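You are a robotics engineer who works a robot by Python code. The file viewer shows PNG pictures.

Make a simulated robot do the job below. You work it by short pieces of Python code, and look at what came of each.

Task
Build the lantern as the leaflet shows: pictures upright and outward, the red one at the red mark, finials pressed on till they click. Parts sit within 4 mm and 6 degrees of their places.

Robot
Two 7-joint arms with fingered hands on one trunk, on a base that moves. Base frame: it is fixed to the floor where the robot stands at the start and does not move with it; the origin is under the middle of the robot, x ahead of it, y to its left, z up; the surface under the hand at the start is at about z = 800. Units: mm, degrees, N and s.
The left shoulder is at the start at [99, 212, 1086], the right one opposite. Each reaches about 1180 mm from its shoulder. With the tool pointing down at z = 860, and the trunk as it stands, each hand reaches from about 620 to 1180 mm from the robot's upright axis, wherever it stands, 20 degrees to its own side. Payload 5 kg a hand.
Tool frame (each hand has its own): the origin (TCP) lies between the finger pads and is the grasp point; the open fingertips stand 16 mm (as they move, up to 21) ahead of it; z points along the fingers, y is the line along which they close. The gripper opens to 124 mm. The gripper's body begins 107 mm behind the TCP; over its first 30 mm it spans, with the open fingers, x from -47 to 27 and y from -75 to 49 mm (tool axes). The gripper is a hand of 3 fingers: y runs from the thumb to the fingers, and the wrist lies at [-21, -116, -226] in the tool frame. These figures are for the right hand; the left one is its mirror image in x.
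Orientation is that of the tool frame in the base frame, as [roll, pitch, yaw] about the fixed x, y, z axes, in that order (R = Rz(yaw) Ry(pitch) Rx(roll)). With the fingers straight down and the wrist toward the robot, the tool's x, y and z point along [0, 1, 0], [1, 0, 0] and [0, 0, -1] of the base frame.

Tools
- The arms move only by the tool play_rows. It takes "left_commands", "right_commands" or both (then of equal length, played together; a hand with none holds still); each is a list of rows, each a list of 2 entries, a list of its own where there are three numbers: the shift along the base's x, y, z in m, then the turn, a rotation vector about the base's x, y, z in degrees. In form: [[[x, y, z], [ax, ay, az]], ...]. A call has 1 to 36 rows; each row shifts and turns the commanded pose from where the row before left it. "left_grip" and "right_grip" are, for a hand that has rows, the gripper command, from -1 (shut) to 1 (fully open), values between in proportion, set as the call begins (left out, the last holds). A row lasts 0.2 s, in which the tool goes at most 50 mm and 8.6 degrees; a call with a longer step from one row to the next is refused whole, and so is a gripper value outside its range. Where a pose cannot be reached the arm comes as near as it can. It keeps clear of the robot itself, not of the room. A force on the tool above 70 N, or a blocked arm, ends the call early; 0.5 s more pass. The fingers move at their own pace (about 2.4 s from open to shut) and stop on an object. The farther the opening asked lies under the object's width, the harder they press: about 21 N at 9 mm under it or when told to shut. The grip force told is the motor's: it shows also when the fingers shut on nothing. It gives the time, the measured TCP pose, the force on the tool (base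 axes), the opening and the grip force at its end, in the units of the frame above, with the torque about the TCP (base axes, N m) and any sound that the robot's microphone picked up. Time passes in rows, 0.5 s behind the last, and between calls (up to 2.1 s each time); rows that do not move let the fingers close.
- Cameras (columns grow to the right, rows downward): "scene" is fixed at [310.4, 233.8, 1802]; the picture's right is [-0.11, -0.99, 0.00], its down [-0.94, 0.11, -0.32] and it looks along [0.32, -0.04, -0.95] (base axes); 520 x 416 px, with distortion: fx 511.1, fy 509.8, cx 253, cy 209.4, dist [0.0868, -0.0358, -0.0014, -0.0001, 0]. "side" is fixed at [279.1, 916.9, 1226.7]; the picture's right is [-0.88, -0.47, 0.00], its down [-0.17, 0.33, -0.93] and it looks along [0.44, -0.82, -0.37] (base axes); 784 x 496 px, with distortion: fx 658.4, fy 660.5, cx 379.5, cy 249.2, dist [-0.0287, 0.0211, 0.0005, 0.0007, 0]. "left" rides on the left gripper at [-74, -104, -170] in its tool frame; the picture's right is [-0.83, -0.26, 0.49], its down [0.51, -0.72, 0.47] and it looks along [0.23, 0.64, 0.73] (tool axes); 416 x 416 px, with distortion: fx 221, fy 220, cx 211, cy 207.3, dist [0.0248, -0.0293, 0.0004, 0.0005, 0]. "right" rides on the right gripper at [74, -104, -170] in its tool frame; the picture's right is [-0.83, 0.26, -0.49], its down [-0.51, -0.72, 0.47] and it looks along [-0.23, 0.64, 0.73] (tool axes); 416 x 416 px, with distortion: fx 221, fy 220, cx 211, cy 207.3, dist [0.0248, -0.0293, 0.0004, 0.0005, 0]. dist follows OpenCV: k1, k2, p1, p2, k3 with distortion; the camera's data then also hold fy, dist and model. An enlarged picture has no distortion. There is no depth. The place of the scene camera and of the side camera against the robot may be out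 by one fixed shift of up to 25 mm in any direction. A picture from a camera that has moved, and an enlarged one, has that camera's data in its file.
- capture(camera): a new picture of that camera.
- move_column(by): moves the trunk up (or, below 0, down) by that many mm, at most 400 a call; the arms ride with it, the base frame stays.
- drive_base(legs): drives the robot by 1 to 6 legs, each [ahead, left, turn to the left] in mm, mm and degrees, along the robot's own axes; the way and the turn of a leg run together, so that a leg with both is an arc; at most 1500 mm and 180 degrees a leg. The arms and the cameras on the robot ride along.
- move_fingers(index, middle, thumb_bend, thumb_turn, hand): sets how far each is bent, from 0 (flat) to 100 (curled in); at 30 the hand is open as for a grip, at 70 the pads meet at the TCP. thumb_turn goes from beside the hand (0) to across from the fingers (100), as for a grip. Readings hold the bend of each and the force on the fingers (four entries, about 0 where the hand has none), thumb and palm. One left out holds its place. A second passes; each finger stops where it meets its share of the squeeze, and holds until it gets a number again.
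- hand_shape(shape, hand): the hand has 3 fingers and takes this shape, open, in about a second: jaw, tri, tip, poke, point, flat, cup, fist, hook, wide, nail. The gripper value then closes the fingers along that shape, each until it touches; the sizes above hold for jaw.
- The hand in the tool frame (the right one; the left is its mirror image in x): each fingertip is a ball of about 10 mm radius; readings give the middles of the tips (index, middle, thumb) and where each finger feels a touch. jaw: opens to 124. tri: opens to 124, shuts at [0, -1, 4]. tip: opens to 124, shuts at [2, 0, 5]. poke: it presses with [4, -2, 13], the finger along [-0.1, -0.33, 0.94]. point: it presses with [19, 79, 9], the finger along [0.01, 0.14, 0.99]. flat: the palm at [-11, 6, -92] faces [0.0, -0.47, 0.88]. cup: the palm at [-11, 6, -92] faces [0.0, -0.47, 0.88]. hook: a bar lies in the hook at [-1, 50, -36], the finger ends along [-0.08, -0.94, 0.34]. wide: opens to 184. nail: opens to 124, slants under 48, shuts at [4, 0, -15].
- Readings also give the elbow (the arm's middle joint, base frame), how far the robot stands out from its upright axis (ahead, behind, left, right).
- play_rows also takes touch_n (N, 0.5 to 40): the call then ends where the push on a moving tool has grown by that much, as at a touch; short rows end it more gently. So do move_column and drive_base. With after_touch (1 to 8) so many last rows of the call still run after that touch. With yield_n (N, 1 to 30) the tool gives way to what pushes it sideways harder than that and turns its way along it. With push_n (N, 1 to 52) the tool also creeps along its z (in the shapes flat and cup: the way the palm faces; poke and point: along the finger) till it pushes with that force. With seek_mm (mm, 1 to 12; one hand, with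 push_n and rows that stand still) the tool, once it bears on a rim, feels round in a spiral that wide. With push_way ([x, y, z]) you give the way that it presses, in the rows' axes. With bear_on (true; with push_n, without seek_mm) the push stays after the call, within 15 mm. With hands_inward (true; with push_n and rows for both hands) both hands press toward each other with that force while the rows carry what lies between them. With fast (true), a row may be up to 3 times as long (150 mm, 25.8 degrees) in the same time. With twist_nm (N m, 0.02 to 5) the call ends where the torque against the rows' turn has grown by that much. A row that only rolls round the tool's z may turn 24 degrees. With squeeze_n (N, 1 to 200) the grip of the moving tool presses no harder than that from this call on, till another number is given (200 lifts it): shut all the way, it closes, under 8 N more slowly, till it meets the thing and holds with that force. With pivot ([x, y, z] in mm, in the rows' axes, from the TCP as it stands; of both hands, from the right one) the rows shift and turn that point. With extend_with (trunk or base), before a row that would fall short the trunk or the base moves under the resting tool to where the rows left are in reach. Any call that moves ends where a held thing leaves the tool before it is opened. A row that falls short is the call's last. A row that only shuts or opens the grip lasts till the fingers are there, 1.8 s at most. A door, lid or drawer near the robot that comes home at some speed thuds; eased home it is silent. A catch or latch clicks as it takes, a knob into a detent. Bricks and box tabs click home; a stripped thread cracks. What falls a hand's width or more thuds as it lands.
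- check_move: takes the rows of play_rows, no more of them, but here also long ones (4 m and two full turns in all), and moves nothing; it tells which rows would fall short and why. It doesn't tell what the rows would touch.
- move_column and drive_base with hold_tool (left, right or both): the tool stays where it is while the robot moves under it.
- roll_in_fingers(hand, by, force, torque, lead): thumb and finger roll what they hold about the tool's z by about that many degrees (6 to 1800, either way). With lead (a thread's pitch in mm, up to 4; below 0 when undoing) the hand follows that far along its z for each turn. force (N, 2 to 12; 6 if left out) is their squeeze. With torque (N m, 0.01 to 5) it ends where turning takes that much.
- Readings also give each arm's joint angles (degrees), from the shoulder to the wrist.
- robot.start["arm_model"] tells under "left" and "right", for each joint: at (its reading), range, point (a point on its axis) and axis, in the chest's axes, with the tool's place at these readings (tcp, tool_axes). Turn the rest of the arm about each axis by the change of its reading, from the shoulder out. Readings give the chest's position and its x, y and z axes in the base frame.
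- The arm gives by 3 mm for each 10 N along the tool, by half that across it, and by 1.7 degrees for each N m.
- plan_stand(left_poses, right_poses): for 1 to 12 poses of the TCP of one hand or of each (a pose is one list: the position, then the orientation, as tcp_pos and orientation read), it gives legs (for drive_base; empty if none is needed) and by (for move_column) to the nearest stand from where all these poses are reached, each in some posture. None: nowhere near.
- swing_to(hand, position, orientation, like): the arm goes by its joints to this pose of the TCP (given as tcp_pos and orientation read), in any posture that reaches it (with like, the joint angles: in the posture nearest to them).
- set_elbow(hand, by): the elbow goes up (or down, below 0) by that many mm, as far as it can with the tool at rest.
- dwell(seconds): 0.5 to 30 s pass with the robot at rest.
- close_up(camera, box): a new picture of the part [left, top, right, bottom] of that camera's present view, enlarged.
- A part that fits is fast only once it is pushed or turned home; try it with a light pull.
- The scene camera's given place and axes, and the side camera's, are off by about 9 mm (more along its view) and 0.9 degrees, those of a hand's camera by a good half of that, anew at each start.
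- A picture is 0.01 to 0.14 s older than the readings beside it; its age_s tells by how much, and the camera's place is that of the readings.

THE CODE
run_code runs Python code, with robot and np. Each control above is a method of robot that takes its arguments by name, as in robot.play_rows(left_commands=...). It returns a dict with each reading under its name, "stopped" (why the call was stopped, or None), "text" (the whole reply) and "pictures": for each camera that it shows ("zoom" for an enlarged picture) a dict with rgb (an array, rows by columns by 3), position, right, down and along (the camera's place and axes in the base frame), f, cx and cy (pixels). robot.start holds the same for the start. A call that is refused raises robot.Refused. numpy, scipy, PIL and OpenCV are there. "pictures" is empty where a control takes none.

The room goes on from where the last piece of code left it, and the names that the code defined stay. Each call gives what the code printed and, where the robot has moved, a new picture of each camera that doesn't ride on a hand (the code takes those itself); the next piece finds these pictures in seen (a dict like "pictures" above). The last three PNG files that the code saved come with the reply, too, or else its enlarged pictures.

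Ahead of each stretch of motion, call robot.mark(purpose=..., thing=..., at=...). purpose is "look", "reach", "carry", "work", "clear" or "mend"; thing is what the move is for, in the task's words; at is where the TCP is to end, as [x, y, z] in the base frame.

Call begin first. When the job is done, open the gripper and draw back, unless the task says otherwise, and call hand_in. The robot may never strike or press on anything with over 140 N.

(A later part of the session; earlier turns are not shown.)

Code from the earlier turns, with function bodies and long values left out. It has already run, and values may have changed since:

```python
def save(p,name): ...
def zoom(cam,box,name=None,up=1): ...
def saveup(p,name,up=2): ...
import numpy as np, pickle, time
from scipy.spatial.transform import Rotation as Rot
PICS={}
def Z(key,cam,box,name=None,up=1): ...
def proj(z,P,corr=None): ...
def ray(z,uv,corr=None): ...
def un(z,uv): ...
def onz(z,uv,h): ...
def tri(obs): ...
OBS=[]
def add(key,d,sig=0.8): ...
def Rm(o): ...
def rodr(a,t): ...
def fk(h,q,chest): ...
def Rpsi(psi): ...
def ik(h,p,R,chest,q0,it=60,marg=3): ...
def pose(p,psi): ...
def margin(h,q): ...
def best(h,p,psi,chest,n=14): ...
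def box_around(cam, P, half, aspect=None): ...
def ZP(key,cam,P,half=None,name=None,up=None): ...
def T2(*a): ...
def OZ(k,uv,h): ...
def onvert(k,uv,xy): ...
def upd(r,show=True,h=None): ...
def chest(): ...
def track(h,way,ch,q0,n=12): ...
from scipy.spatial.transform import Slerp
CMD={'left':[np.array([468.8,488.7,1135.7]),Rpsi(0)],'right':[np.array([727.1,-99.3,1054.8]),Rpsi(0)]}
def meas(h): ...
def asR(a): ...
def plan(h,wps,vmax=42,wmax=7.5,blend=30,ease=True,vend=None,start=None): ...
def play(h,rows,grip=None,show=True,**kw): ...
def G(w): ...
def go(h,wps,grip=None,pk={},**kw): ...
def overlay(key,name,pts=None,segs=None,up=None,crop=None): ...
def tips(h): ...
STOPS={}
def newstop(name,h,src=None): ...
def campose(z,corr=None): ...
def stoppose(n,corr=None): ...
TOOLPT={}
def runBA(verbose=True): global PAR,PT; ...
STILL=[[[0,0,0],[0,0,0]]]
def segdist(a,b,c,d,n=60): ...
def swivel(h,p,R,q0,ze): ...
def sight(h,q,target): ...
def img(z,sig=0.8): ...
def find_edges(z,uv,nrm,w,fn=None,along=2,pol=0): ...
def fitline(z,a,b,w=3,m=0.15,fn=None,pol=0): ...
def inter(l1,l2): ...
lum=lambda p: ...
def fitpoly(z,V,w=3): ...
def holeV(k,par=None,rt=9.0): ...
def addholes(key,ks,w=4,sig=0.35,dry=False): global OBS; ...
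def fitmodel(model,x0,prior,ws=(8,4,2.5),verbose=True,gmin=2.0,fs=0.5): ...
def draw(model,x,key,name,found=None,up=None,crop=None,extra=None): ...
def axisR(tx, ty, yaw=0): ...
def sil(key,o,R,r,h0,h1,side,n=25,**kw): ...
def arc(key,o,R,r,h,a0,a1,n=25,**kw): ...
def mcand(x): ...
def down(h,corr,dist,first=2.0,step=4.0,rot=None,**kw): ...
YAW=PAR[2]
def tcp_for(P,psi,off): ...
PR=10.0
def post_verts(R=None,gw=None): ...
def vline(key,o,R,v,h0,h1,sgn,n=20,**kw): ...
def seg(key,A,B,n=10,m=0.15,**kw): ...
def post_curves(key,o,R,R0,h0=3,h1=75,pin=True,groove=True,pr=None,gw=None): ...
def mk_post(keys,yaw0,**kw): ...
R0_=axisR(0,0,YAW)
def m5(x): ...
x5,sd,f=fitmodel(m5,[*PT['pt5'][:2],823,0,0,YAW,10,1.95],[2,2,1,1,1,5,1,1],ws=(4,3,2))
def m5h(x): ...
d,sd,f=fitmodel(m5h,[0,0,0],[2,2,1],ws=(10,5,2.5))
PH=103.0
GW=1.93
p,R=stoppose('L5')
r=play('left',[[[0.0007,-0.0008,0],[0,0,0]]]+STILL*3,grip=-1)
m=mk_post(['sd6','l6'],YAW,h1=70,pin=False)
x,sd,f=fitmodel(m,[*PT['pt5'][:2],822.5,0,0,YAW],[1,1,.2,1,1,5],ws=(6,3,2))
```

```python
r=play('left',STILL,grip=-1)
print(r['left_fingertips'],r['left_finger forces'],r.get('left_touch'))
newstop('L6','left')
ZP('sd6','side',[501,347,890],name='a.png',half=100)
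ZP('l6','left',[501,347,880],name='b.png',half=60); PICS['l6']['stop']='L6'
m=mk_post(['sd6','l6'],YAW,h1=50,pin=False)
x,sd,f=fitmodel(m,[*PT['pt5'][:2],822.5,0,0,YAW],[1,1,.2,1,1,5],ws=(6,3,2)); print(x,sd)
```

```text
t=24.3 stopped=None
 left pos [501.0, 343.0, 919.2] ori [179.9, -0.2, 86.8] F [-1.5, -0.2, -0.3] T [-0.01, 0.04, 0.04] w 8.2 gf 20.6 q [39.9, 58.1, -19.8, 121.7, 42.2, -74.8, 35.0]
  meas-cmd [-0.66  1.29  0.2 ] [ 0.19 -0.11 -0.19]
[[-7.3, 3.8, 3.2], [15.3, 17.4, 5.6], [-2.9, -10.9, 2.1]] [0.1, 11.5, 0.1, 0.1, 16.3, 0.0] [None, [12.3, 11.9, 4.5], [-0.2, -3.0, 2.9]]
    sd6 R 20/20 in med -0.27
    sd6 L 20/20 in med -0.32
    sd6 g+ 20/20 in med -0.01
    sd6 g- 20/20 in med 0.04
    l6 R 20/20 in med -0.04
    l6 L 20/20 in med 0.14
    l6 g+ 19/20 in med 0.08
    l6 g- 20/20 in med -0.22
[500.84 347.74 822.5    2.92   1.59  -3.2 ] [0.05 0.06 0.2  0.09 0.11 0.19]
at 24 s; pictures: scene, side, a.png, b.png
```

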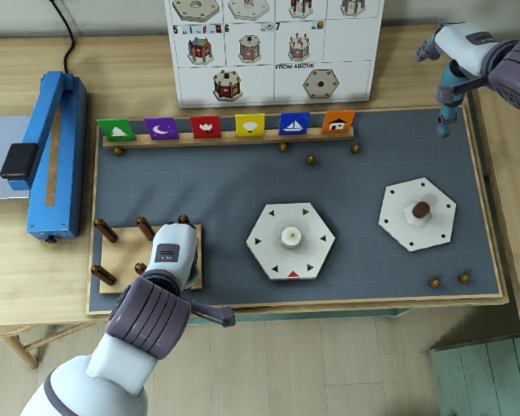

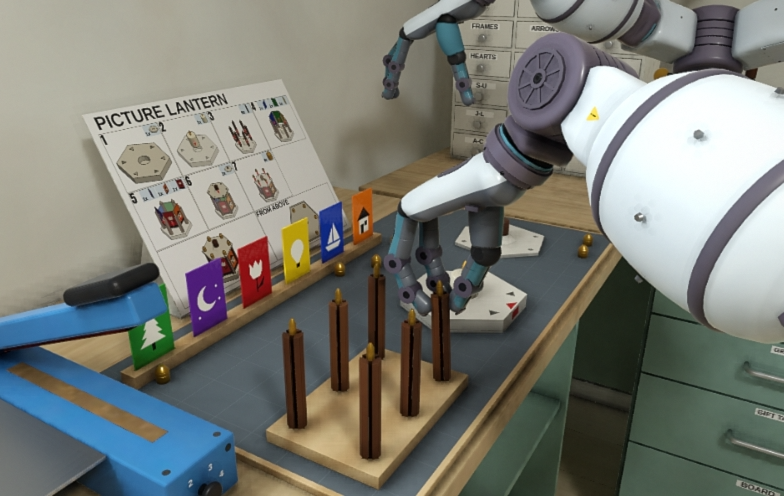

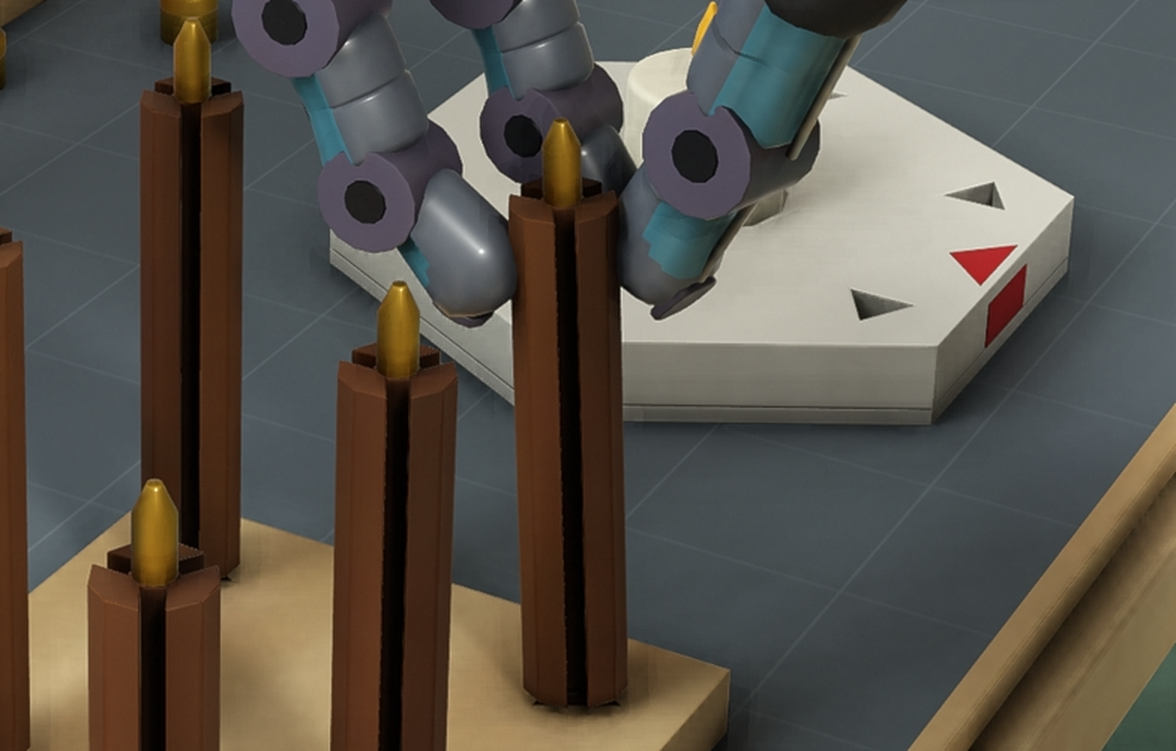

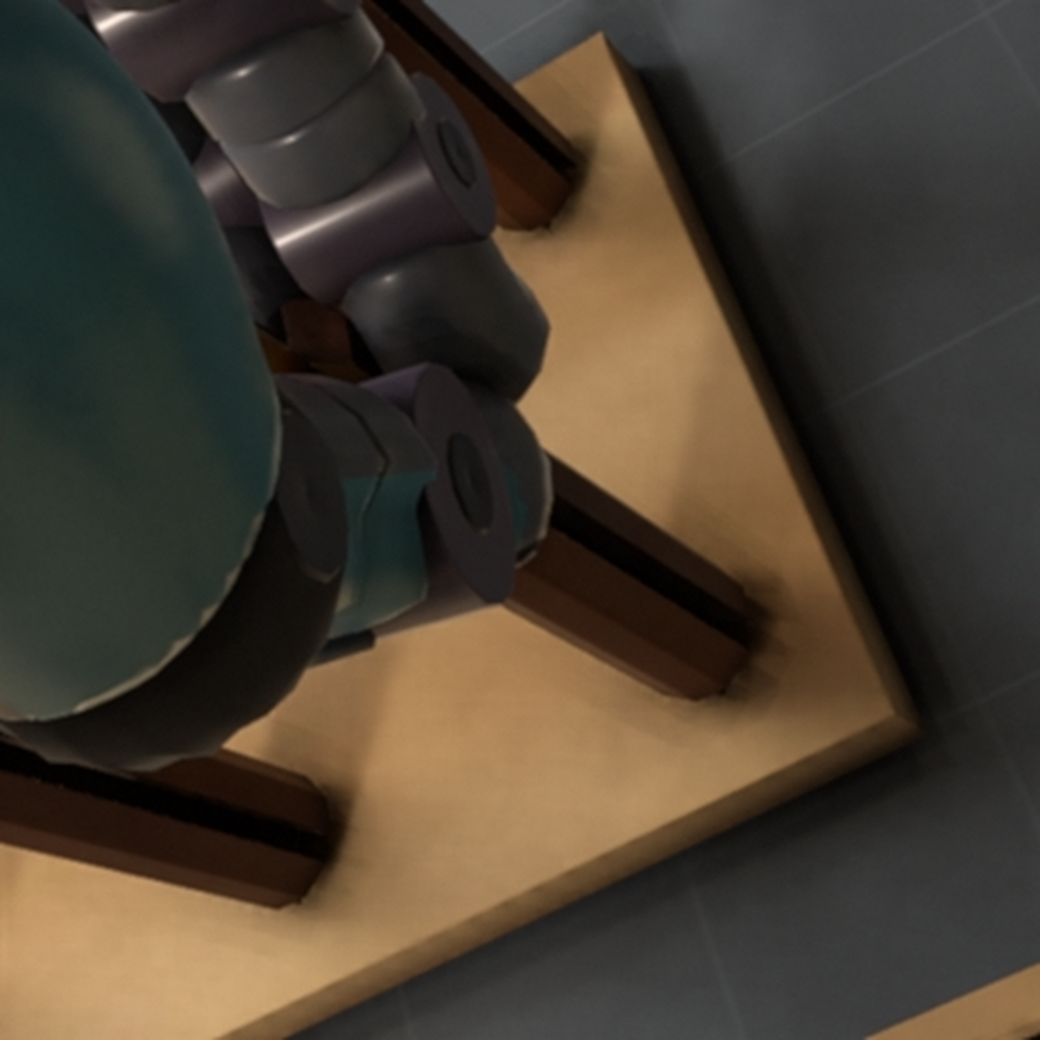

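```python
robot.mark(purpose='mend',thing='post',at=[499,342,919])
r=play('left',[[[-0.002,-0.001,0],[0,0,0]]]+STILL*2,grip=G(24))
print(r['left_fingertips'],r['left_bend'])
r=play('left',STILL,grip=G(4))
print(r['left_fingertips'],r['left_bend'],r['left_finger forces'],r.get('left_touch'))
newstop('L6','left')
ZP('sd6','side',[501,347,890],name='a.png',half=100)
ZP('l6','left',[501,347,880],name='b.png',half=60); PICS['l6']['stop']='L6'
m=mk_post(['sd6','l6'],YAW,h1=50,pin=False)
x,sd,f=fitmodel(m,[*PT['pt5'][:2],822.5,0,0,YAW],[1,1,.2,1,1,5],ws=(8,4,2)); print(x,sd)
```

```text
t=25.4 stopped=None
 left pos [499.7, 342.5, 919.0] ori [180.0, -0.2, 86.8] F [-0.6, 1.0, 0.0] T [-0.02, -0.01, 0.03] w 23.6 gf 0.0 q [39.6, 58.2, -19.7, 122.0, 42.2, -74.8, 35.2]
  meas-cmd [ 0.04  1.79 -0.  ] [ 0.2  -0.01 -0.19]
[[-7.2, 19.2, 4.4], [16.5, 24.8, 4.6], [-0.5, -20.4, 2.9]] [65.0, 60.0, 63.0, 100.0]
t=26.6 stopped=None
 left pos [499.8, 342.5, 918.8] ori [179.9, -0.2, 86.8] F [-0.4, 0.7, 0.2] T [0.0, -0.01, 0.0] w 11.5 gf 13.1 q [39.6, 58.2, -19.7, 122.0, 42.2, -74.8, 35.2]
  meas-cmd [ 0.14  1.79 -0.2 ] [ 0.19 -0.11 -0.19]
[[-7.6, 11.3, 3.6], [16.2, 17.2, 4.8], [0.4, -14.1, 2.9]] [70.0, 65.0, 67.0, 100.0] [3.5, 6.5, 0.1, 0.0, 8.5, 0.1] [[-0.9, 7.0, 3.5], [13.1, 10.4, 5.3], [2.8, -7.5, 3.1]]
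    sd6 R 20/20 in med 0.59
    sd6 L 20/20 in med 0.36
    sd6 g+ 20/20 in med -0.07
    sd6 g- 20/20 in med 0.06
    l6 R 20/20 in med -0.10
    l6 L 17/20 in med -0.20
    l6 g+ 19/20 in med -0.08
    l6 g- 20/20 in med 0.03
[500.7  347.41 822.5    0.74  -0.19  -0.72] [0.05 0.06 0.2  0.1  0.11 0.2 ]
at 27 s; pictures: scene, side, a.png, b.png
```

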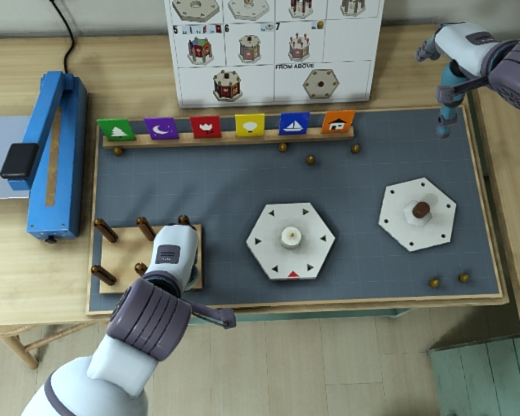

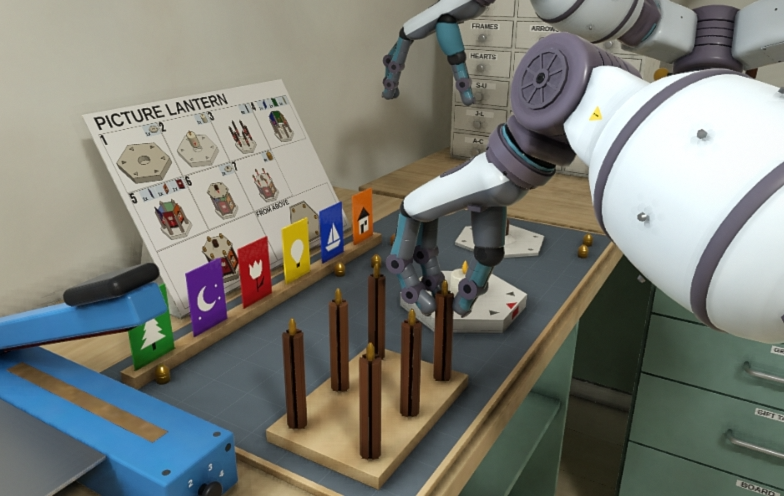

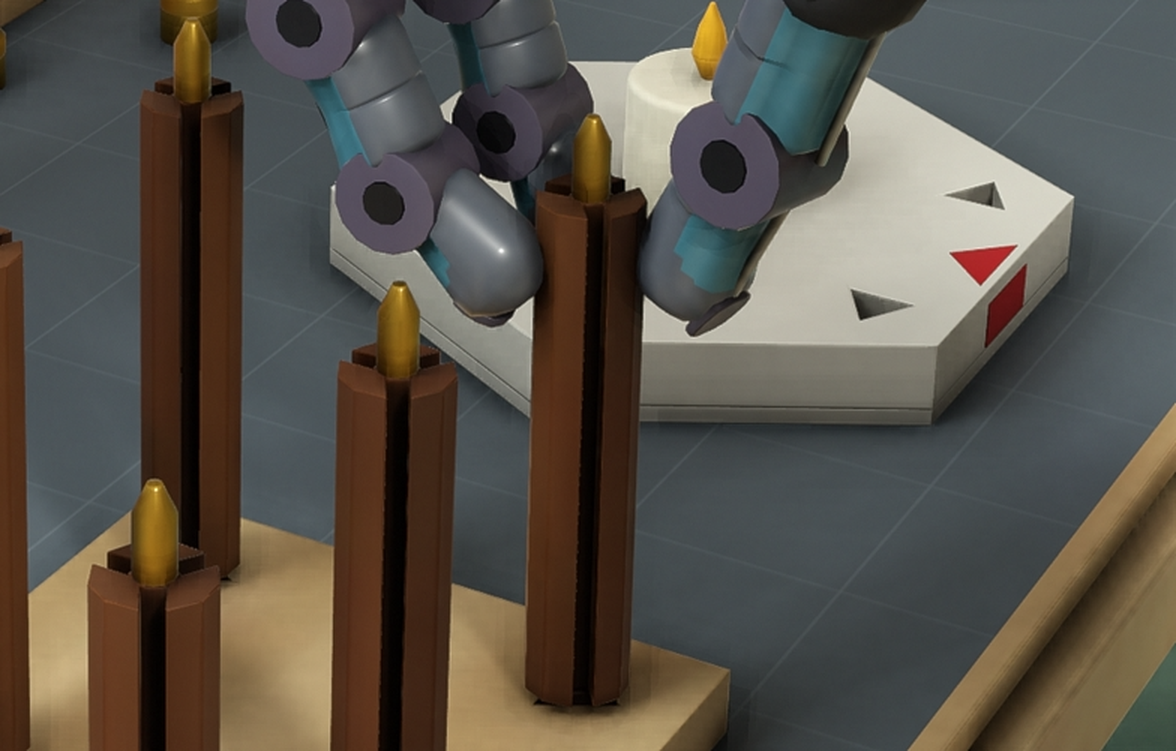

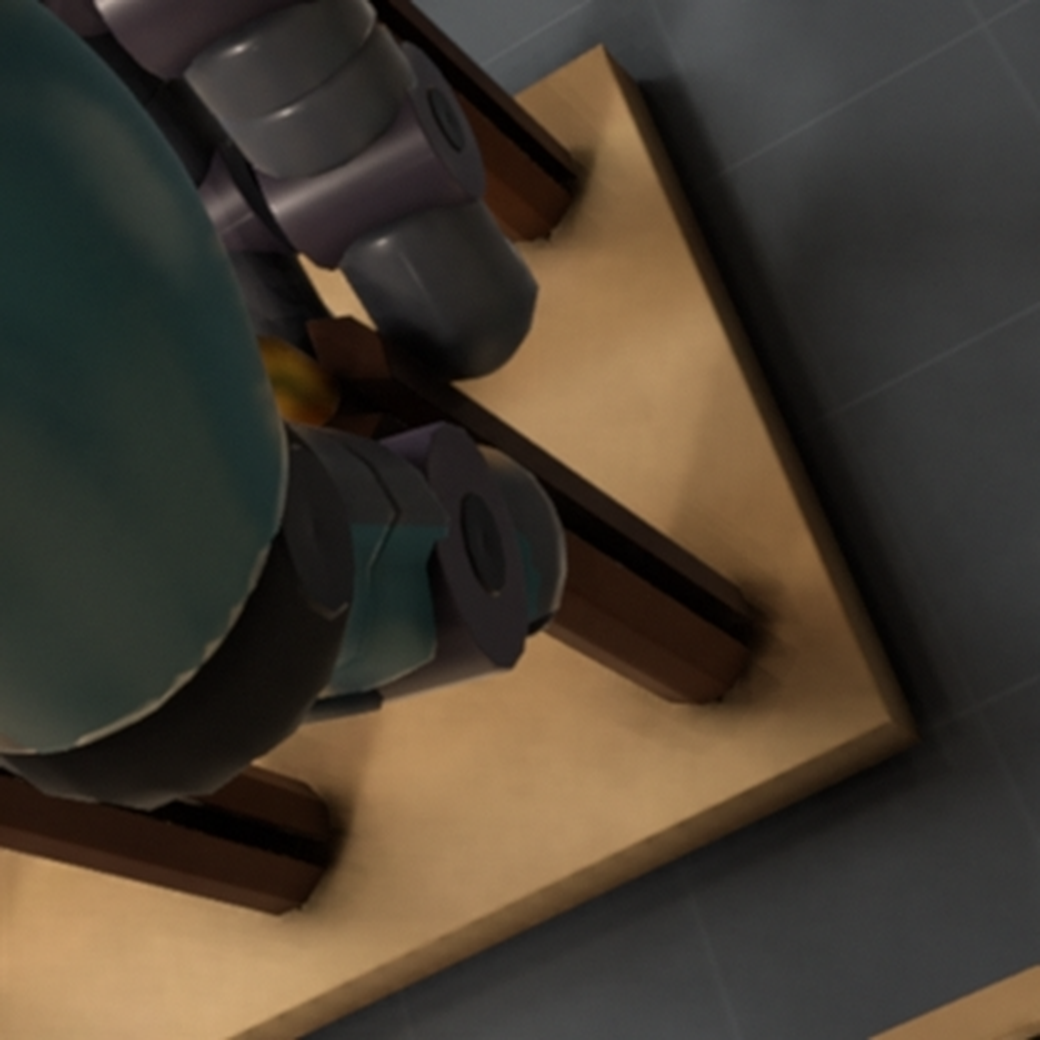

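```python
def hole(k): return holeV(k).mean(0)
def hpsi(k): return PAR[2]+(30 if k%2==0 else -30)
CMD['left'][0]=CMD['left'][0]+np.array([0,0.8,0])
def carry_post(k,xin,via=None,zc=1000):
    # xin: fitted pose of the held post (shoulder centre, leans, yaw) at the present CMD
    p,R=CMD['left']; Rp=axisR(*xin[3:6]); o=R.T@(np.array(xin[:3])-p); Rrel=R.T@Rp
    Rt=axisR(0,0,hpsi(k))@Rrel.T; pt=hole(k)+np.array([0,0,19])-Rt@o
    robot.mark(purpose='carry',thing='post',at=(pt-[0,0,19]).tolist())
    w=[(p+[0,0,32],R)]+(via(p,R,pt,Rt) if via else [(p+(pt-p)*[.25,.25,0]+[0,0,zc-p[2]],Slerp([0,1],Rot.from_matrix([R,Rt]))(0.25).as_matrix())])+[([pt[0],pt[1],zc],Rt),(pt,Rt)]
    return go('left',w,pk=dict(blend=16))
r=carry_post(4,x)
print(r['left_fingertips'],r['left_finger forces'],r['left_elbow'])
newstop('P1','left')
ZP('sdP','side',hole(4)+[0,0,35],name='a.png',half=65)
ZP('lP','left',hole(4)+[0,0,15],name='b.png',half=45); PICS['lP']['stop']='P1'
ZP('scP','scene',hole(4),name='c.png')
```

```text
t=29.5 stopped=None
 left pos [551.5, 73.3, 944.1] ori [179.3, 0.1, 114.7] F [-0.4, 0.2, -0.5] T [0.0, 0.03, -0.03] w 10.5 gf 10.8 q [69.2, 27.9, -52.9, 115.3, 17.6, -110.6, 75.8]
  meas-cmd [-0.67  0.5  -0.33] [ 0.03  0.06 -0.  ]
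[[-9.2, 11.9, 2.6], [16.2, 17.2, 4.8], [-1.5, -14.1, 3.7]] [2.9, 9.4, 0.0, 0.1, 8.6, 0.0] [252.2, 408.6, 995.8]
at 30 s; pictures: scene, side, a.png, b.png, c.png
```

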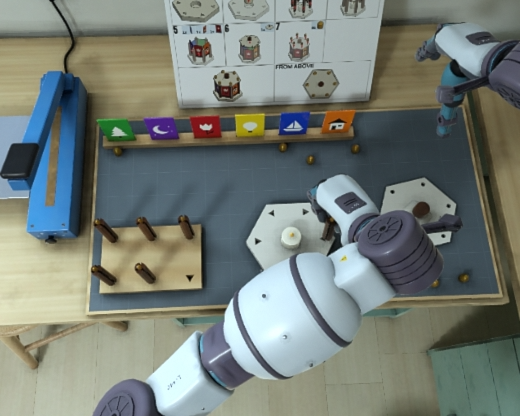

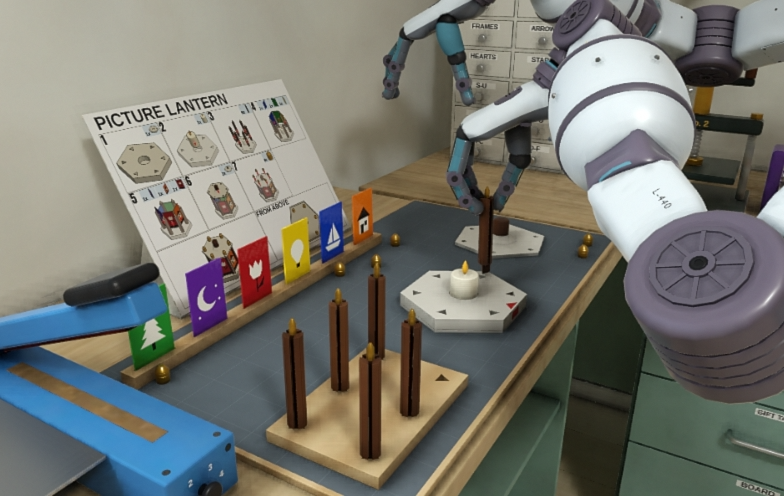

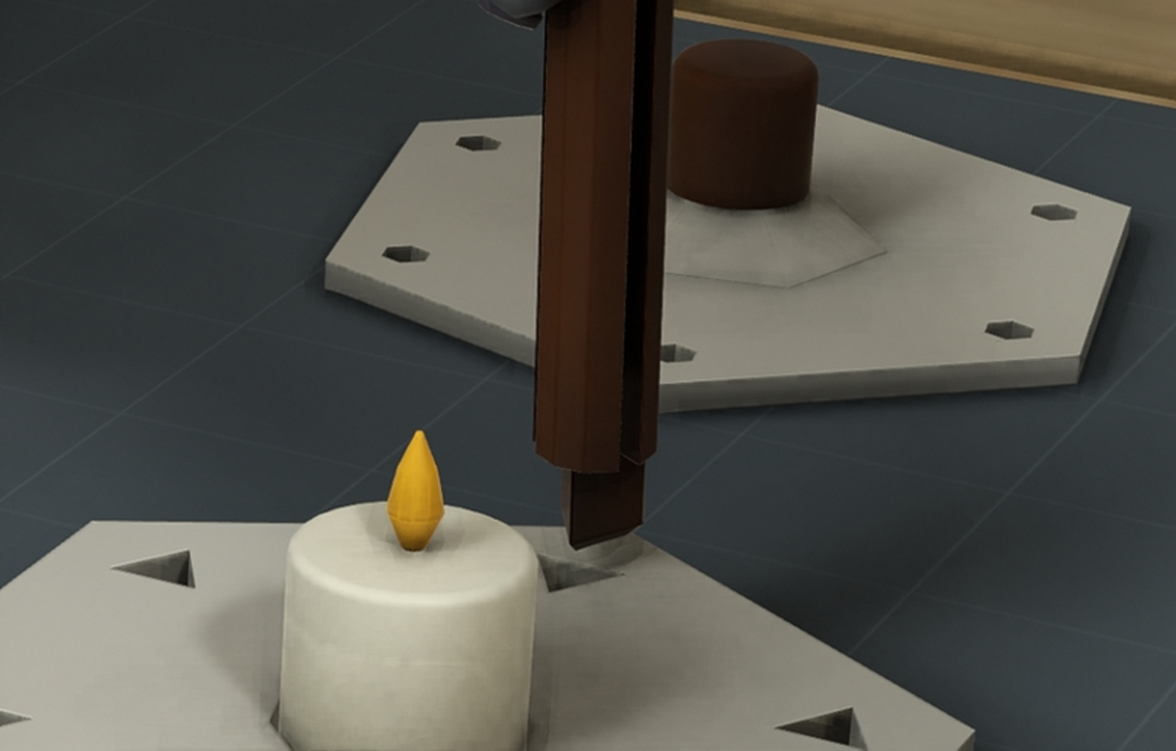

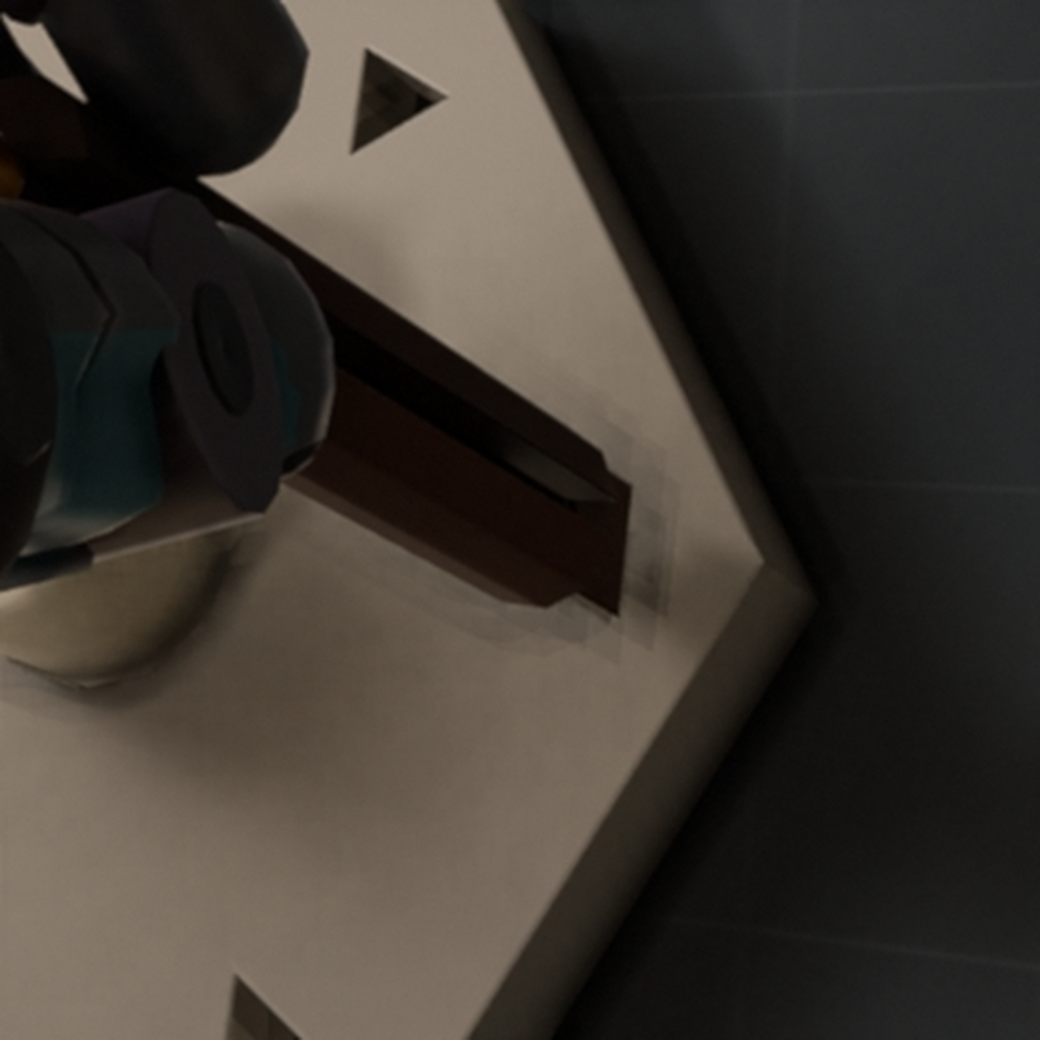

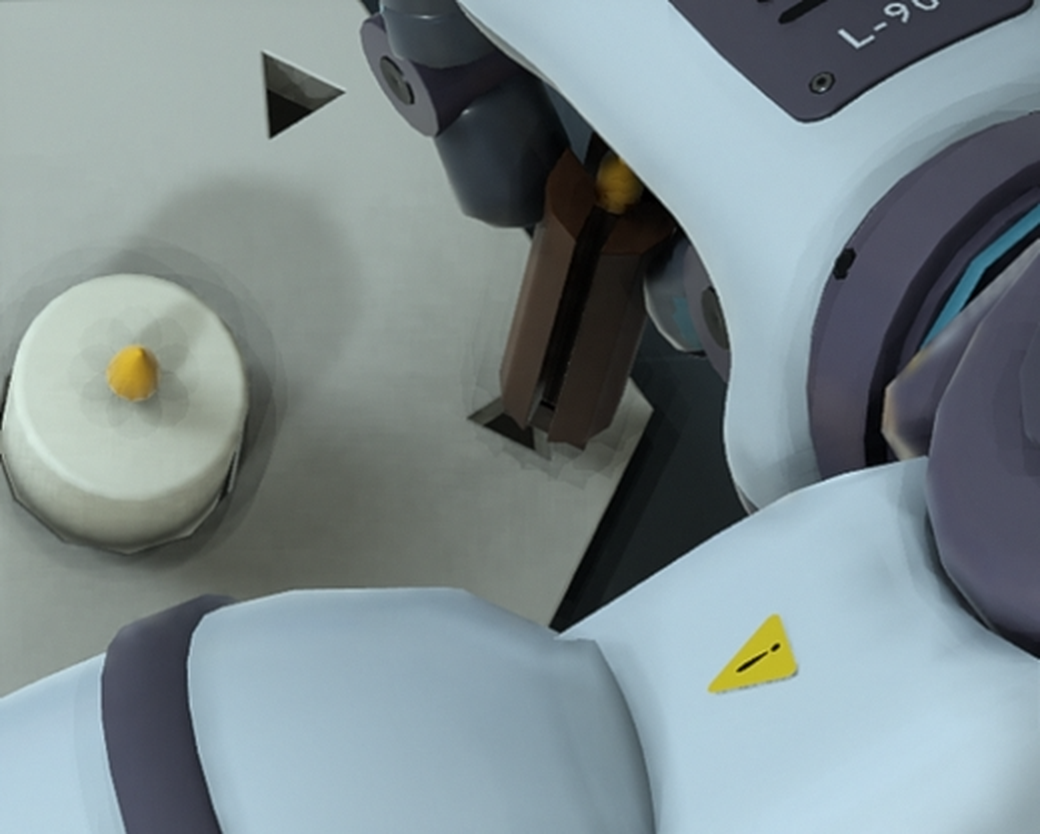

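```python
def corner(k,dz=0):
    a=np.radians(PAR[2]+30+60*k); return np.array([PAR[0]+PAR[4]*np.cos(a),PAR[1]+PAR[4]*np.sin(a),PAR[3]+dz])
def base_curves(key,holes=range(6),edges=range(6)):
    out=[]
    for k in edges: out.append(seg(key,corner(k+1),corner(k),16,0.05,fn=lum,pol=1,nm='e%d'%k))
    for k in holes:
        V=holeV(k,rt=8.78)
        for j in range(3): out.append(seg(key,V[j],V[(j+1)%3],5,0.2,fn=lum,pol=1,nm='h%d'%k,along=1))
    return out
def fix_stop(stop,keys,curves=None,ws=(4,2.5,1.5),**kw):
    st=STOPS[stop]; st['d'][:]=0
    def m(x):
        st['d'][:]=x; return sum([(curves or base_curves)(k,**kw) for k in keys],[])
    d,sd,f=fitmodel(m,np.zeros(6),[.6,.6,.6,.07,.07,.07],ws=ws,verbose=False,gmin=5); cs=m(d)
    n=[(np.abs(((proj(PICS[c['key']],c['P'])-p)*nn).sum(1))[k]<0.7).sum() for c,(p,nn,k) in zip(cs,f)]
    print(stop,'corr',d,'sd',sd[:3],'inliers',sum(n),'true-cmd',stoppose(stop)[0]-st['cmd'][0]); return m,d
ZP('lW','left',[*PAR[:2],PAR[3]],half=80); PICS['lW']['stop']='P1'
mb,d=fix_stop('P1',['lW','lP']); draw(mb,d,'lW','c.png')
ZP('sdQ','side',hole(4)+[0,0,65],half=80)
PEG=14.0; RP=8.0
def peg_curves(key,o,R,R0,L=None,rp=None):
    L=L or PEG; rp=rp or RP
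    ang=np.array([60,180,300.]); V=np.stack([rp*np.cos(np.radians(ang)),rp*np.sin(np.radians(ang)),0*ang],1)
    c=campose(PICS[key])[0]; v=(c-o)@R0; b=np.degrees(np.arctan2(v[1],v[0])); lat=np.sin(np.radians(ang-b)); out=[]
    el=np.arctan2(v[2],np.linalg.norm(v[:2]))
    if el<np.radians(40):
        out.append(vline(key,o,R,V[lat.argmax()],-L+3,-4,1,6,nm='pR',ws=.6)); out.append(vline(key,o,R,V[lat.argmin()],-L+3,-4,-1,6,nm='pL',ws=.6))
    return out
def shoulder_curves(key,o,R,R0):
    ang,V=post_verts(); c=campose(PICS[key])[0]; v=(c-o)@R0; b=np.degrees(np.arctan2(v[1],v[0])); out=[]
    for i in range(12):
        if i%4==3: continue
        d=((ang[i]+ang[i+1])/2-b+180)%360-180
        if abs(d)<70: out.append(seg(key,o+R@V[i],o+R@V[i+1],4,.2,nm='sh',along=1,ws=.6,wt=.7))
    return out
k=4; R0_=axisR(0,0,hpsi(k))
def mp(x):
    R=axisR(x[3],x[4],x[5]); o=x[:3]
    return post_curves('sdP',o,R,R0_,h1=55,pin=False)+post_curves('sdQ',o,R,R0_,h1=75)+shoulder_curves('sdP',o,R,R0_)+post_curves('lP',o,R,R0_,h1=50,pin=False,groove=False)+post_curves('scP',o,R,R0_,h1=60,pin=False)
o0,e=T2(('sdP',(596,447)),('scP',(556,394))); print(o0,e,hole(4))
x,sd,f=fitmodel(mp,[*o0,2,1,hpsi(k)],[3,3,2,3,3,5],ws=(10,6,3,2)); print(x,sd,'hole',hole(k),hpsi(k))
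draw(mp,x,'sdQ','a.png'); draw(mp,x,'lP','b.png')
```

```text
P1 corr [-0.45  1.58 -0.32 -0.22 -0.    0.02] sd [0.14 0.15 0.2 ] inliers 159 true-cmd [-1.12  2.08 -0.65]
[549.09  76.32 850.97] [0.44 0.44] [551.6   78.8  828.93]
    sdP R 20/20 in med -0.51
    sdP L 20/20 in med 0.16
    sdP g+ 20/20 in med 0.09
    sdP g- 20/20 in med -0.01
    sdQ R 20/20 in med -0.11
    sdQ L 20/20 in med 0.06
    sdQ g+ 20/20 in med 0.09
    sdQ g- 20/20 in med 0.02
    sdQ sil+1 6/6 in med -0.04
    sdQ sil-1 5/6 in med -0.24
    sdQ arc119 0/6 in med 0.00
    sdP sh 4/4 in med 0.18
    sdP sh 4/4 in med -0.13
    sdP sh 4/4 in med -0.22
    sdP sh 4/4 in med 0.33
    lP R 20/20 in med 0.06
    lP L 19/20 in med 0.54
    scP R 17/20 in med -0.11
    scP L 19/20 in med -0.69
    scP g+ 18/20 in med -0.00
    scP g- 14/20 in med 0.07
[550.35  74.83 850.42   0.82   3.5   24.85] [0.03 0.07 0.07 0.05 0.11 0.18] hole [551.6   78.8  828.93] 26.98986864758106
at 30 s; pictures: c.png, a.png, b.png
```

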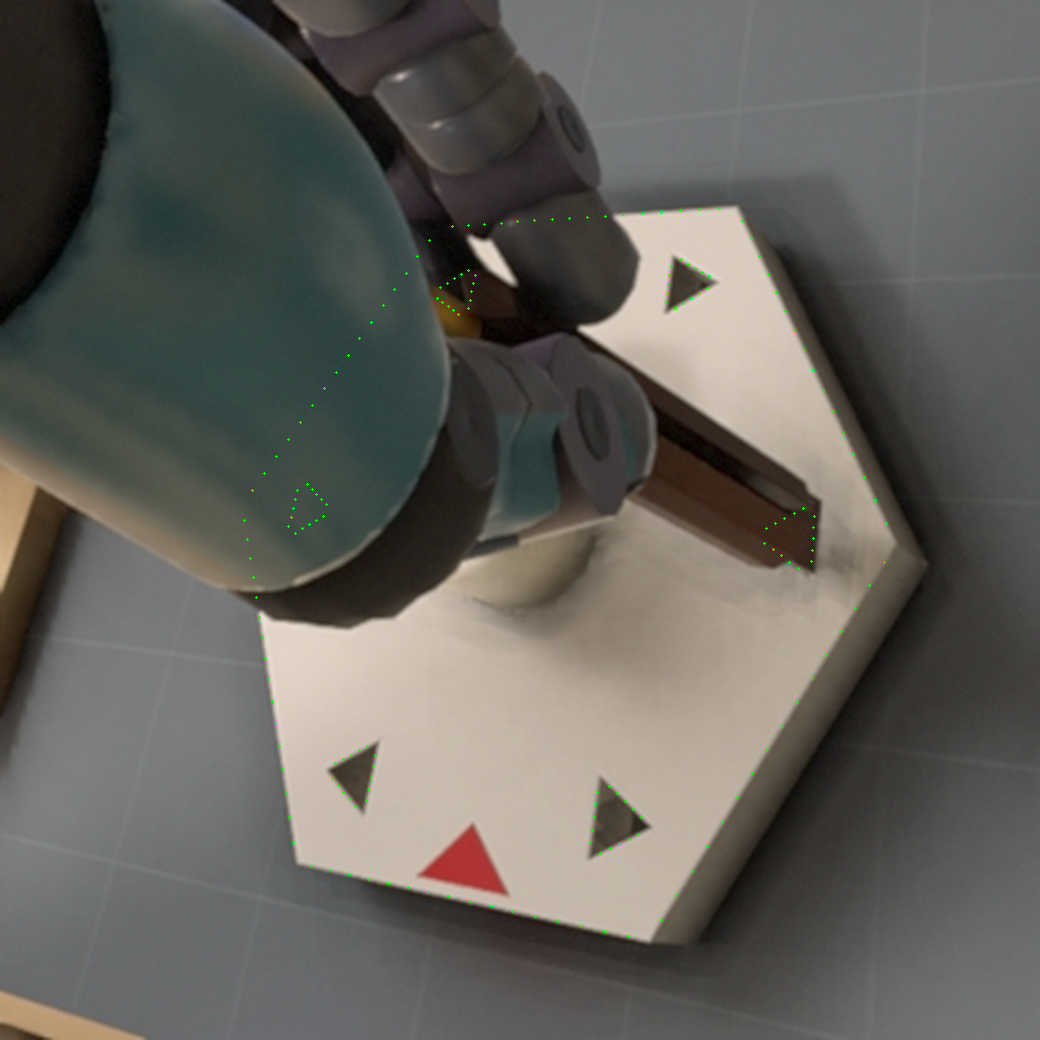

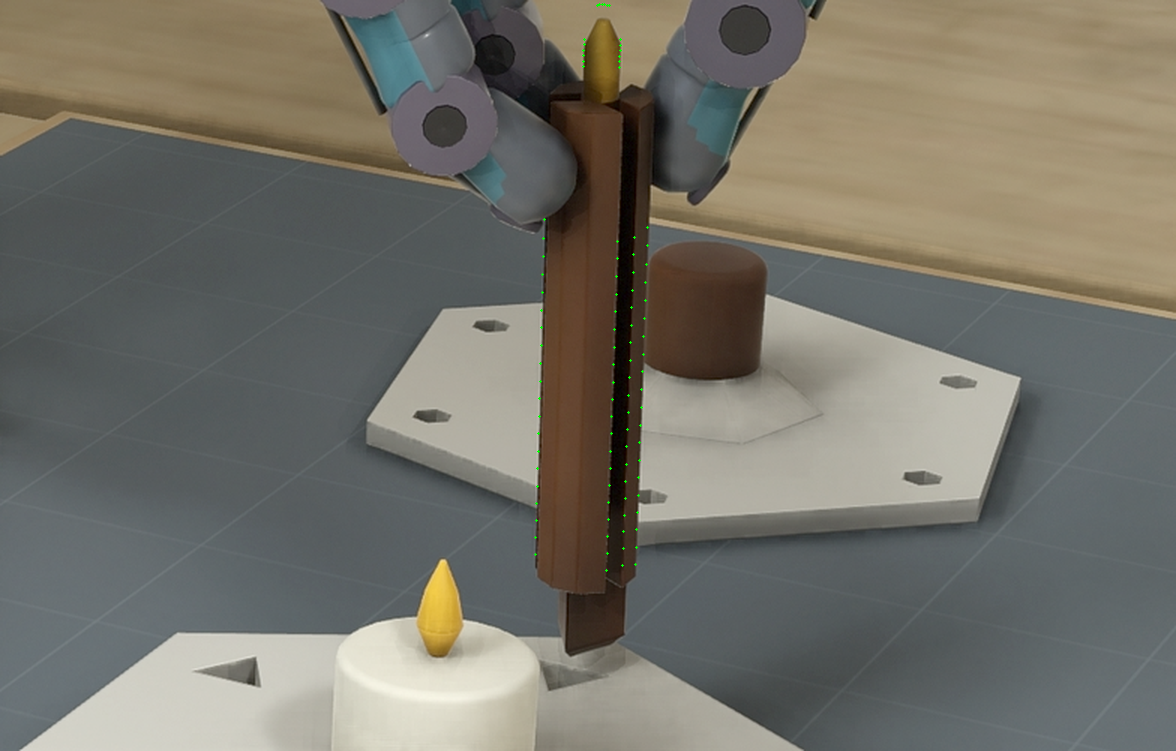

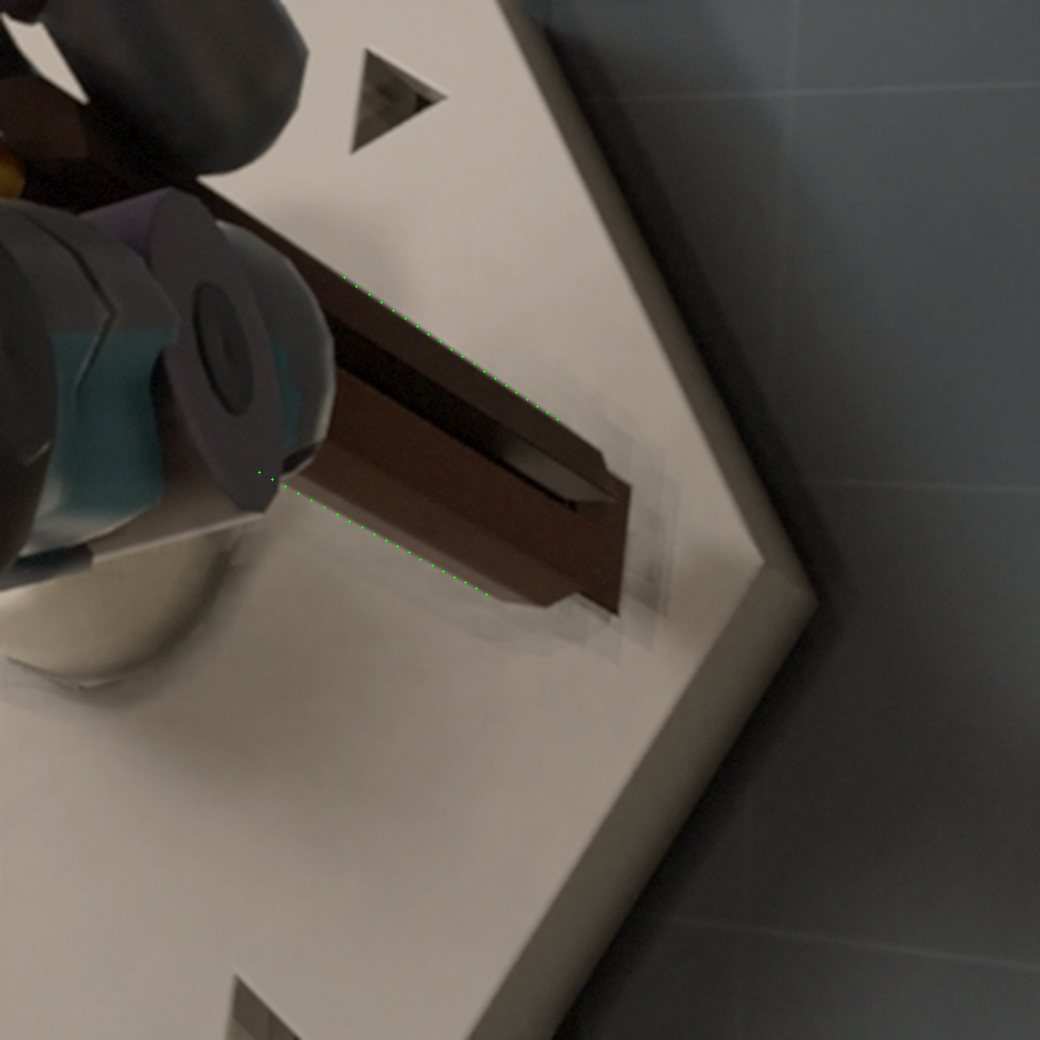

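```python
def addcorners(key,ks,sig=0.4):
    global OBS
    z=PICS[key]
    for k in ks:
        c=proj(z,corner(k)); l1=fitline(z,proj(z,corner(k)*.7+corner(k-1)*.3),c,2.5,.1,fn=lum,pol=-1); l2=fitline(z,c,proj(z,corner(k)*.7+corner(k+1)*.3),2.5,.1,fn=lum,pol=-1)
        if l1 is None or l2 is None: print('no corner',k); continue
        uv=inter(l1,l2); print(key,'corner',k,uv-c); OBS=[o for o in OBS if not(o[0]==key and o[1]=='bc%d'%k)]+[(key,'bc%d'%k,uv,sig)]
addholes('lW',[2,3,5],3); addcorners('lW',[2,3,4,5])
for k_ in ('lW',): PICS['lW_P1']=PICS['lW']
OBS=[(('lW_P1',)+o[1:]) if o[0]=='lW' else o for o in OBS]
runBA()
mb,d=fix_stop('P1',['lW','lP'])
def mp2(x):
    global PH
    R=axisR(x[3],x[4],x[5]); o=x[:3]; PH=x[6]
    ang=np.radians([60,180,300.]); V=np.stack([np.cos(ang),np.sin(ang),0*ang],1)
    return post_curves('sdP',o,R,R0_,h1=55,pin=False)+post_curves('sdQ',o,R,R0_,h1=75)+shoulder_curves('sdP',o,R,R0_)+post_curves('lP',o,R,R0_,h1=50,pin=False,groove=False)+post_curves('scP',o,R,R0_,h1=60,pin=False)+peg_curves('sdP',o,R,R0_,15,x[7])
x,sd,f=fitmodel(mp2,[*x[:6],100,8],[3,3,2,3,3,5,2,1],ws=(6,3,2)); print(x,sd,'hole',hole(k),hpsi(k))
R=axisR(*x[3:6]); o=x[:3]
ang=np.radians([60,180,300,60.]); V=np.stack([np.cos(ang),np.sin(ang),0*ang],1)
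ex=[o+(V*x[7]+[0,0,-L])@R.T for L in (13,15)]+[np.vstack([holeV(4,rt=8.78),holeV(4,rt=8.78)[:1]])]
draw(mp2,x,'sdP','a.png',up=4,crop=(1300,1100,1900,1650),extra=ex); draw(mp2,x,'lP','b.png',up=6,crop=(1000,900,1700,1600),extra=ex)
```

```text
lW 2 off [ 0.12 -0.07] r [8.55 8.44 8.53]
lW 3 off [0.16 0.11] r [8.77 8.66 8.64]
lW 5 off [0.03 0.09] r [8.45 8.47 8.33]
lW corner 2 [-0.05 -0.1 ]
lW corner 3 [-0.18  0.1 ]
lW corner 4 [-0.05 -0.03]
lW corner 5 [-0.05 -0.39]
rms 0.5548661760909264
scene [-11.37  11.87 -10.83   0.14  -0.13  -0.81]
side [  2.54   5.51 -17.21  -0.16  -0.01  -0.25]
left [ 2.83  0.54 -5.05 -0.27 -0.24 -0.19]
right [ 0.13 -1.03  2.87  0.2   0.12  0.07]
L0 [-0.07  0.45  0.29  0.01 -0.06 -0.01]
L1 [ 0.4  -0.46  0.13 -0.01 -0.01  0.01]
L3 [ 0.16 -0.12 -0.24  0.    0.   -0.01]
L5 [-0.33 -0.88  0.19 -0.    0.05 -0.01]
P1 [-0.32  0.66 -0.23  0.    0.01  0.02]
R0 [ 0.19  0.2  -0.14 -0.   -0.02 -0.01]
base [555.25 144.54  -2.99 828.87  88.15  66.08] [0.63 0.72 0.08 0.53 0.14 0.1 ]
lid [ 589.49 -119.57    8.71  814.95   82.21   66.11]
fl [707.25 417.85 873.96]
l1fi tool res [ 0.29  0.43 -0.16]
l1fm tool res [0.28 0.08 0.32]
l1ft tool res [ 0.06 -0.19  0.35]
l5fi tool res [-0.52 -0.33 -0.68]
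l5fm tool res [ 0.06  0.65 -0.47]
l5ft tool res [ 0.22  1.41 -0.28]
lfi tool res [-0.49 -2.16  0.68]
lfm tool res [-0.17 -0.1  -0.5 ]
lft tool res [0.11 0.02 0.56]
pt0 [593.32 493.27 941.59]
pt1 [589.53 418.28 941.67]
pt2 [585.6  343.05 941.6 ]
pt3 [508.65 497.57 941.62]
pt4 [504.78 422.33 941.54]
pt5 [500.94 347.4  941.46]
rfi tool res [ 0.24  0.07 -0.2 ]
rfm tool res [-0.26  0.14 -0.3 ]
rft tool res [ 0.37 -0.04  0.81]
P1 corr [-0.29  0.99 -0.12 -0.13 -0.    0.01] sd [0.13 0.15 0.19] inliers 159 true-cmd [-0.96  1.49 -0.45]
    sdP R 20/20 in med -0.60
    sdP L 20/20 in med 0.21
    sdP g+ 20/20 in med 0.07
    sdP g- 20/20 in med 0.01
    sdQ R 20/20 in med -0.19
    sdQ L 20/20 in med 0.09
    sdQ g+ 20/20 in med 0.07
    sdQ g- 20/20 in med 0.02
    sdQ sil+1 6/6 in med -0.05
    sdQ sil-1 6/6 in med -0.26
    sdQ arc116 6/6 in med 0.00
    sdP sh 4/4 in med 0.20
    sdP sh 4/4 in med -0.13
    sdP sh 4/4 in med -0.23
    sdP sh 4/4 in med 0.30
    lP R 20/20 in med 0.03
    lP L 18/20 in med 0.49
    scP R 17/20 in med -0.16
    scP L 18/20 in med -0.81
    scP g+ 18/20 in med 0.07
    scP g- 14/20 in med 0.00
    sdP pR 6/6 in med 0.10
    sdP pL 4/6 in med -0.31
[550.6   74.53 850.35   0.8    3.52  24.91 100.43   8.17] [0.03 0.07 0.07 0.04 0.11 0.16 0.12 0.05] hole [551.81  78.55 828.87] 27.010729142177624
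at 30 s; pictures: a.png, b.png
```

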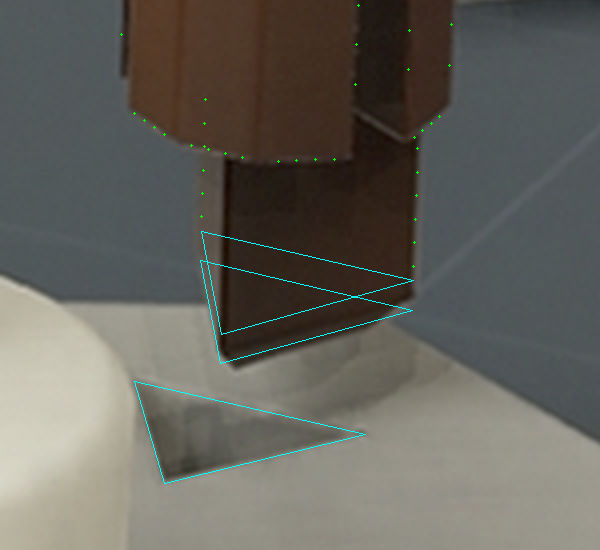

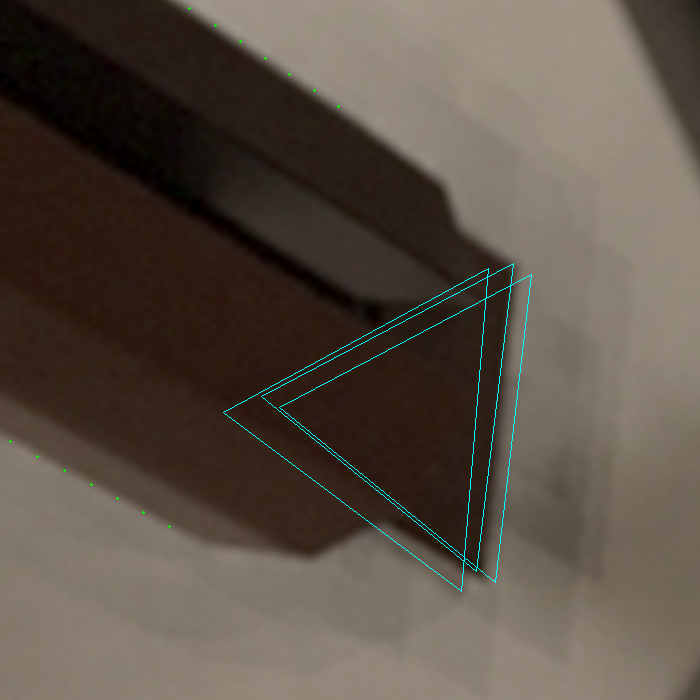

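```python
PH=100.35; RP=8.17
TRI=np.stack([np.cos(np.radians([60,180,300.])),np.sin(np.radians([60,180,300.])),np.zeros(3)],1)
def pegend_curves(key,o,R,R0,wt=1):
    c=campose(PICS[key])[0]; v=(c-o)@R0; b=np.degrees(np.arctan2(v[1],v[0])); el=np.degrees(np.arctan2(v[2],np.linalg.norm(v[:2]))); out=[]
    L,r=(15.7,6.4) if el<45 else (14.2,RP)
    for j in range(3):
        d=(120+120*j-b+180)%360-180
        if abs(d)<(70 if el<45 else 45): out.append(seg(key,o+R@(TRI[j]*r-[0,0,L]),o+R@(TRI[(j+1)%3]*r-[0,0,L]),10,.15,nm='end',along=1,ws=.7,fn=lum,pol=1,wt=wt))
    return out
def held_post_model(R0,scene=False):
    def m(x):
        R=axisR(x[3],x[4],x[5]); o=x[:3]
        c=post_curves('sdP',o,R,R0,h1=55,pin=False)+post_curves('sdQ',o,R,R0,h0=30,h1=75)+shoulder_curves('sdP',o,R,R0)+post_curves('lP',o,R,R0,h1=45,pin=False,groove=False)+peg_curves('sdP',o,R,R0,15,RP)+pegend_curves('lP',o,R,R0,1.3)+pegend_curves('sdP',o,R,R0,.5)
        if scene: c+=post_curves('scP',o,R,R0,h1=60,pin=False)
        return c
    return m
for sc in (True,False):
    m=held_post_model(axisR(*x[3:6]),sc); xx,sd,f=fitmodel(m,x[:6],[3,3,2,3,3,5],ws=(4,3,2),verbose=sc); print(xx,sd)
```

```text
sdP R 20/20 in med -0.68
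    sdP L 20/20 in med 0.33
    sdP g+ 20/20 in med 0.04
    sdP g- 20/20 in med 0.05
    sdQ R 20/20 in med -0.20
    sdQ L 20/20 in med 0.17
    sdQ g+ 20/20 in med 0.09
    sdQ g- 20/20 in med 0.06
    sdQ sil+1 6/6 in med 0.02
    sdQ sil-1 6/6 in med -0.34
    sdQ arc116 6/6 in med 0.08
    sdP sh 4/4 in med 0.32
    sdP sh 4/4 in med -0.03
    sdP sh 4/4 in med -0.15
    sdP sh 4/4 in med 0.36
    lP R 20/20 in med -0.16
    lP L 20/20 in med 0.60
    sdP pR 6/6 in med 0.01
    sdP pL 4/6 in med -0.35
    lP end 10/10 in med 0.08
    sdP end 10/10 in med -0.41
    scP R 12/20 in med 0.35
    scP L 20/20 in med -0.68
    scP g+ 18/20 in med 0.07
    scP g- 14/20 in med -0.06
[550.58  74.72 850.33   0.85   3.26  25.  ] [0.03 0.03 0.05 0.03 0.07 0.16]
[550.54  74.68 850.25   0.95   3.05  25.01] [0.02 0.03 0.05 0.04 0.08 0.17]
at 30 s; pictures: none, as the robot has not moved
```

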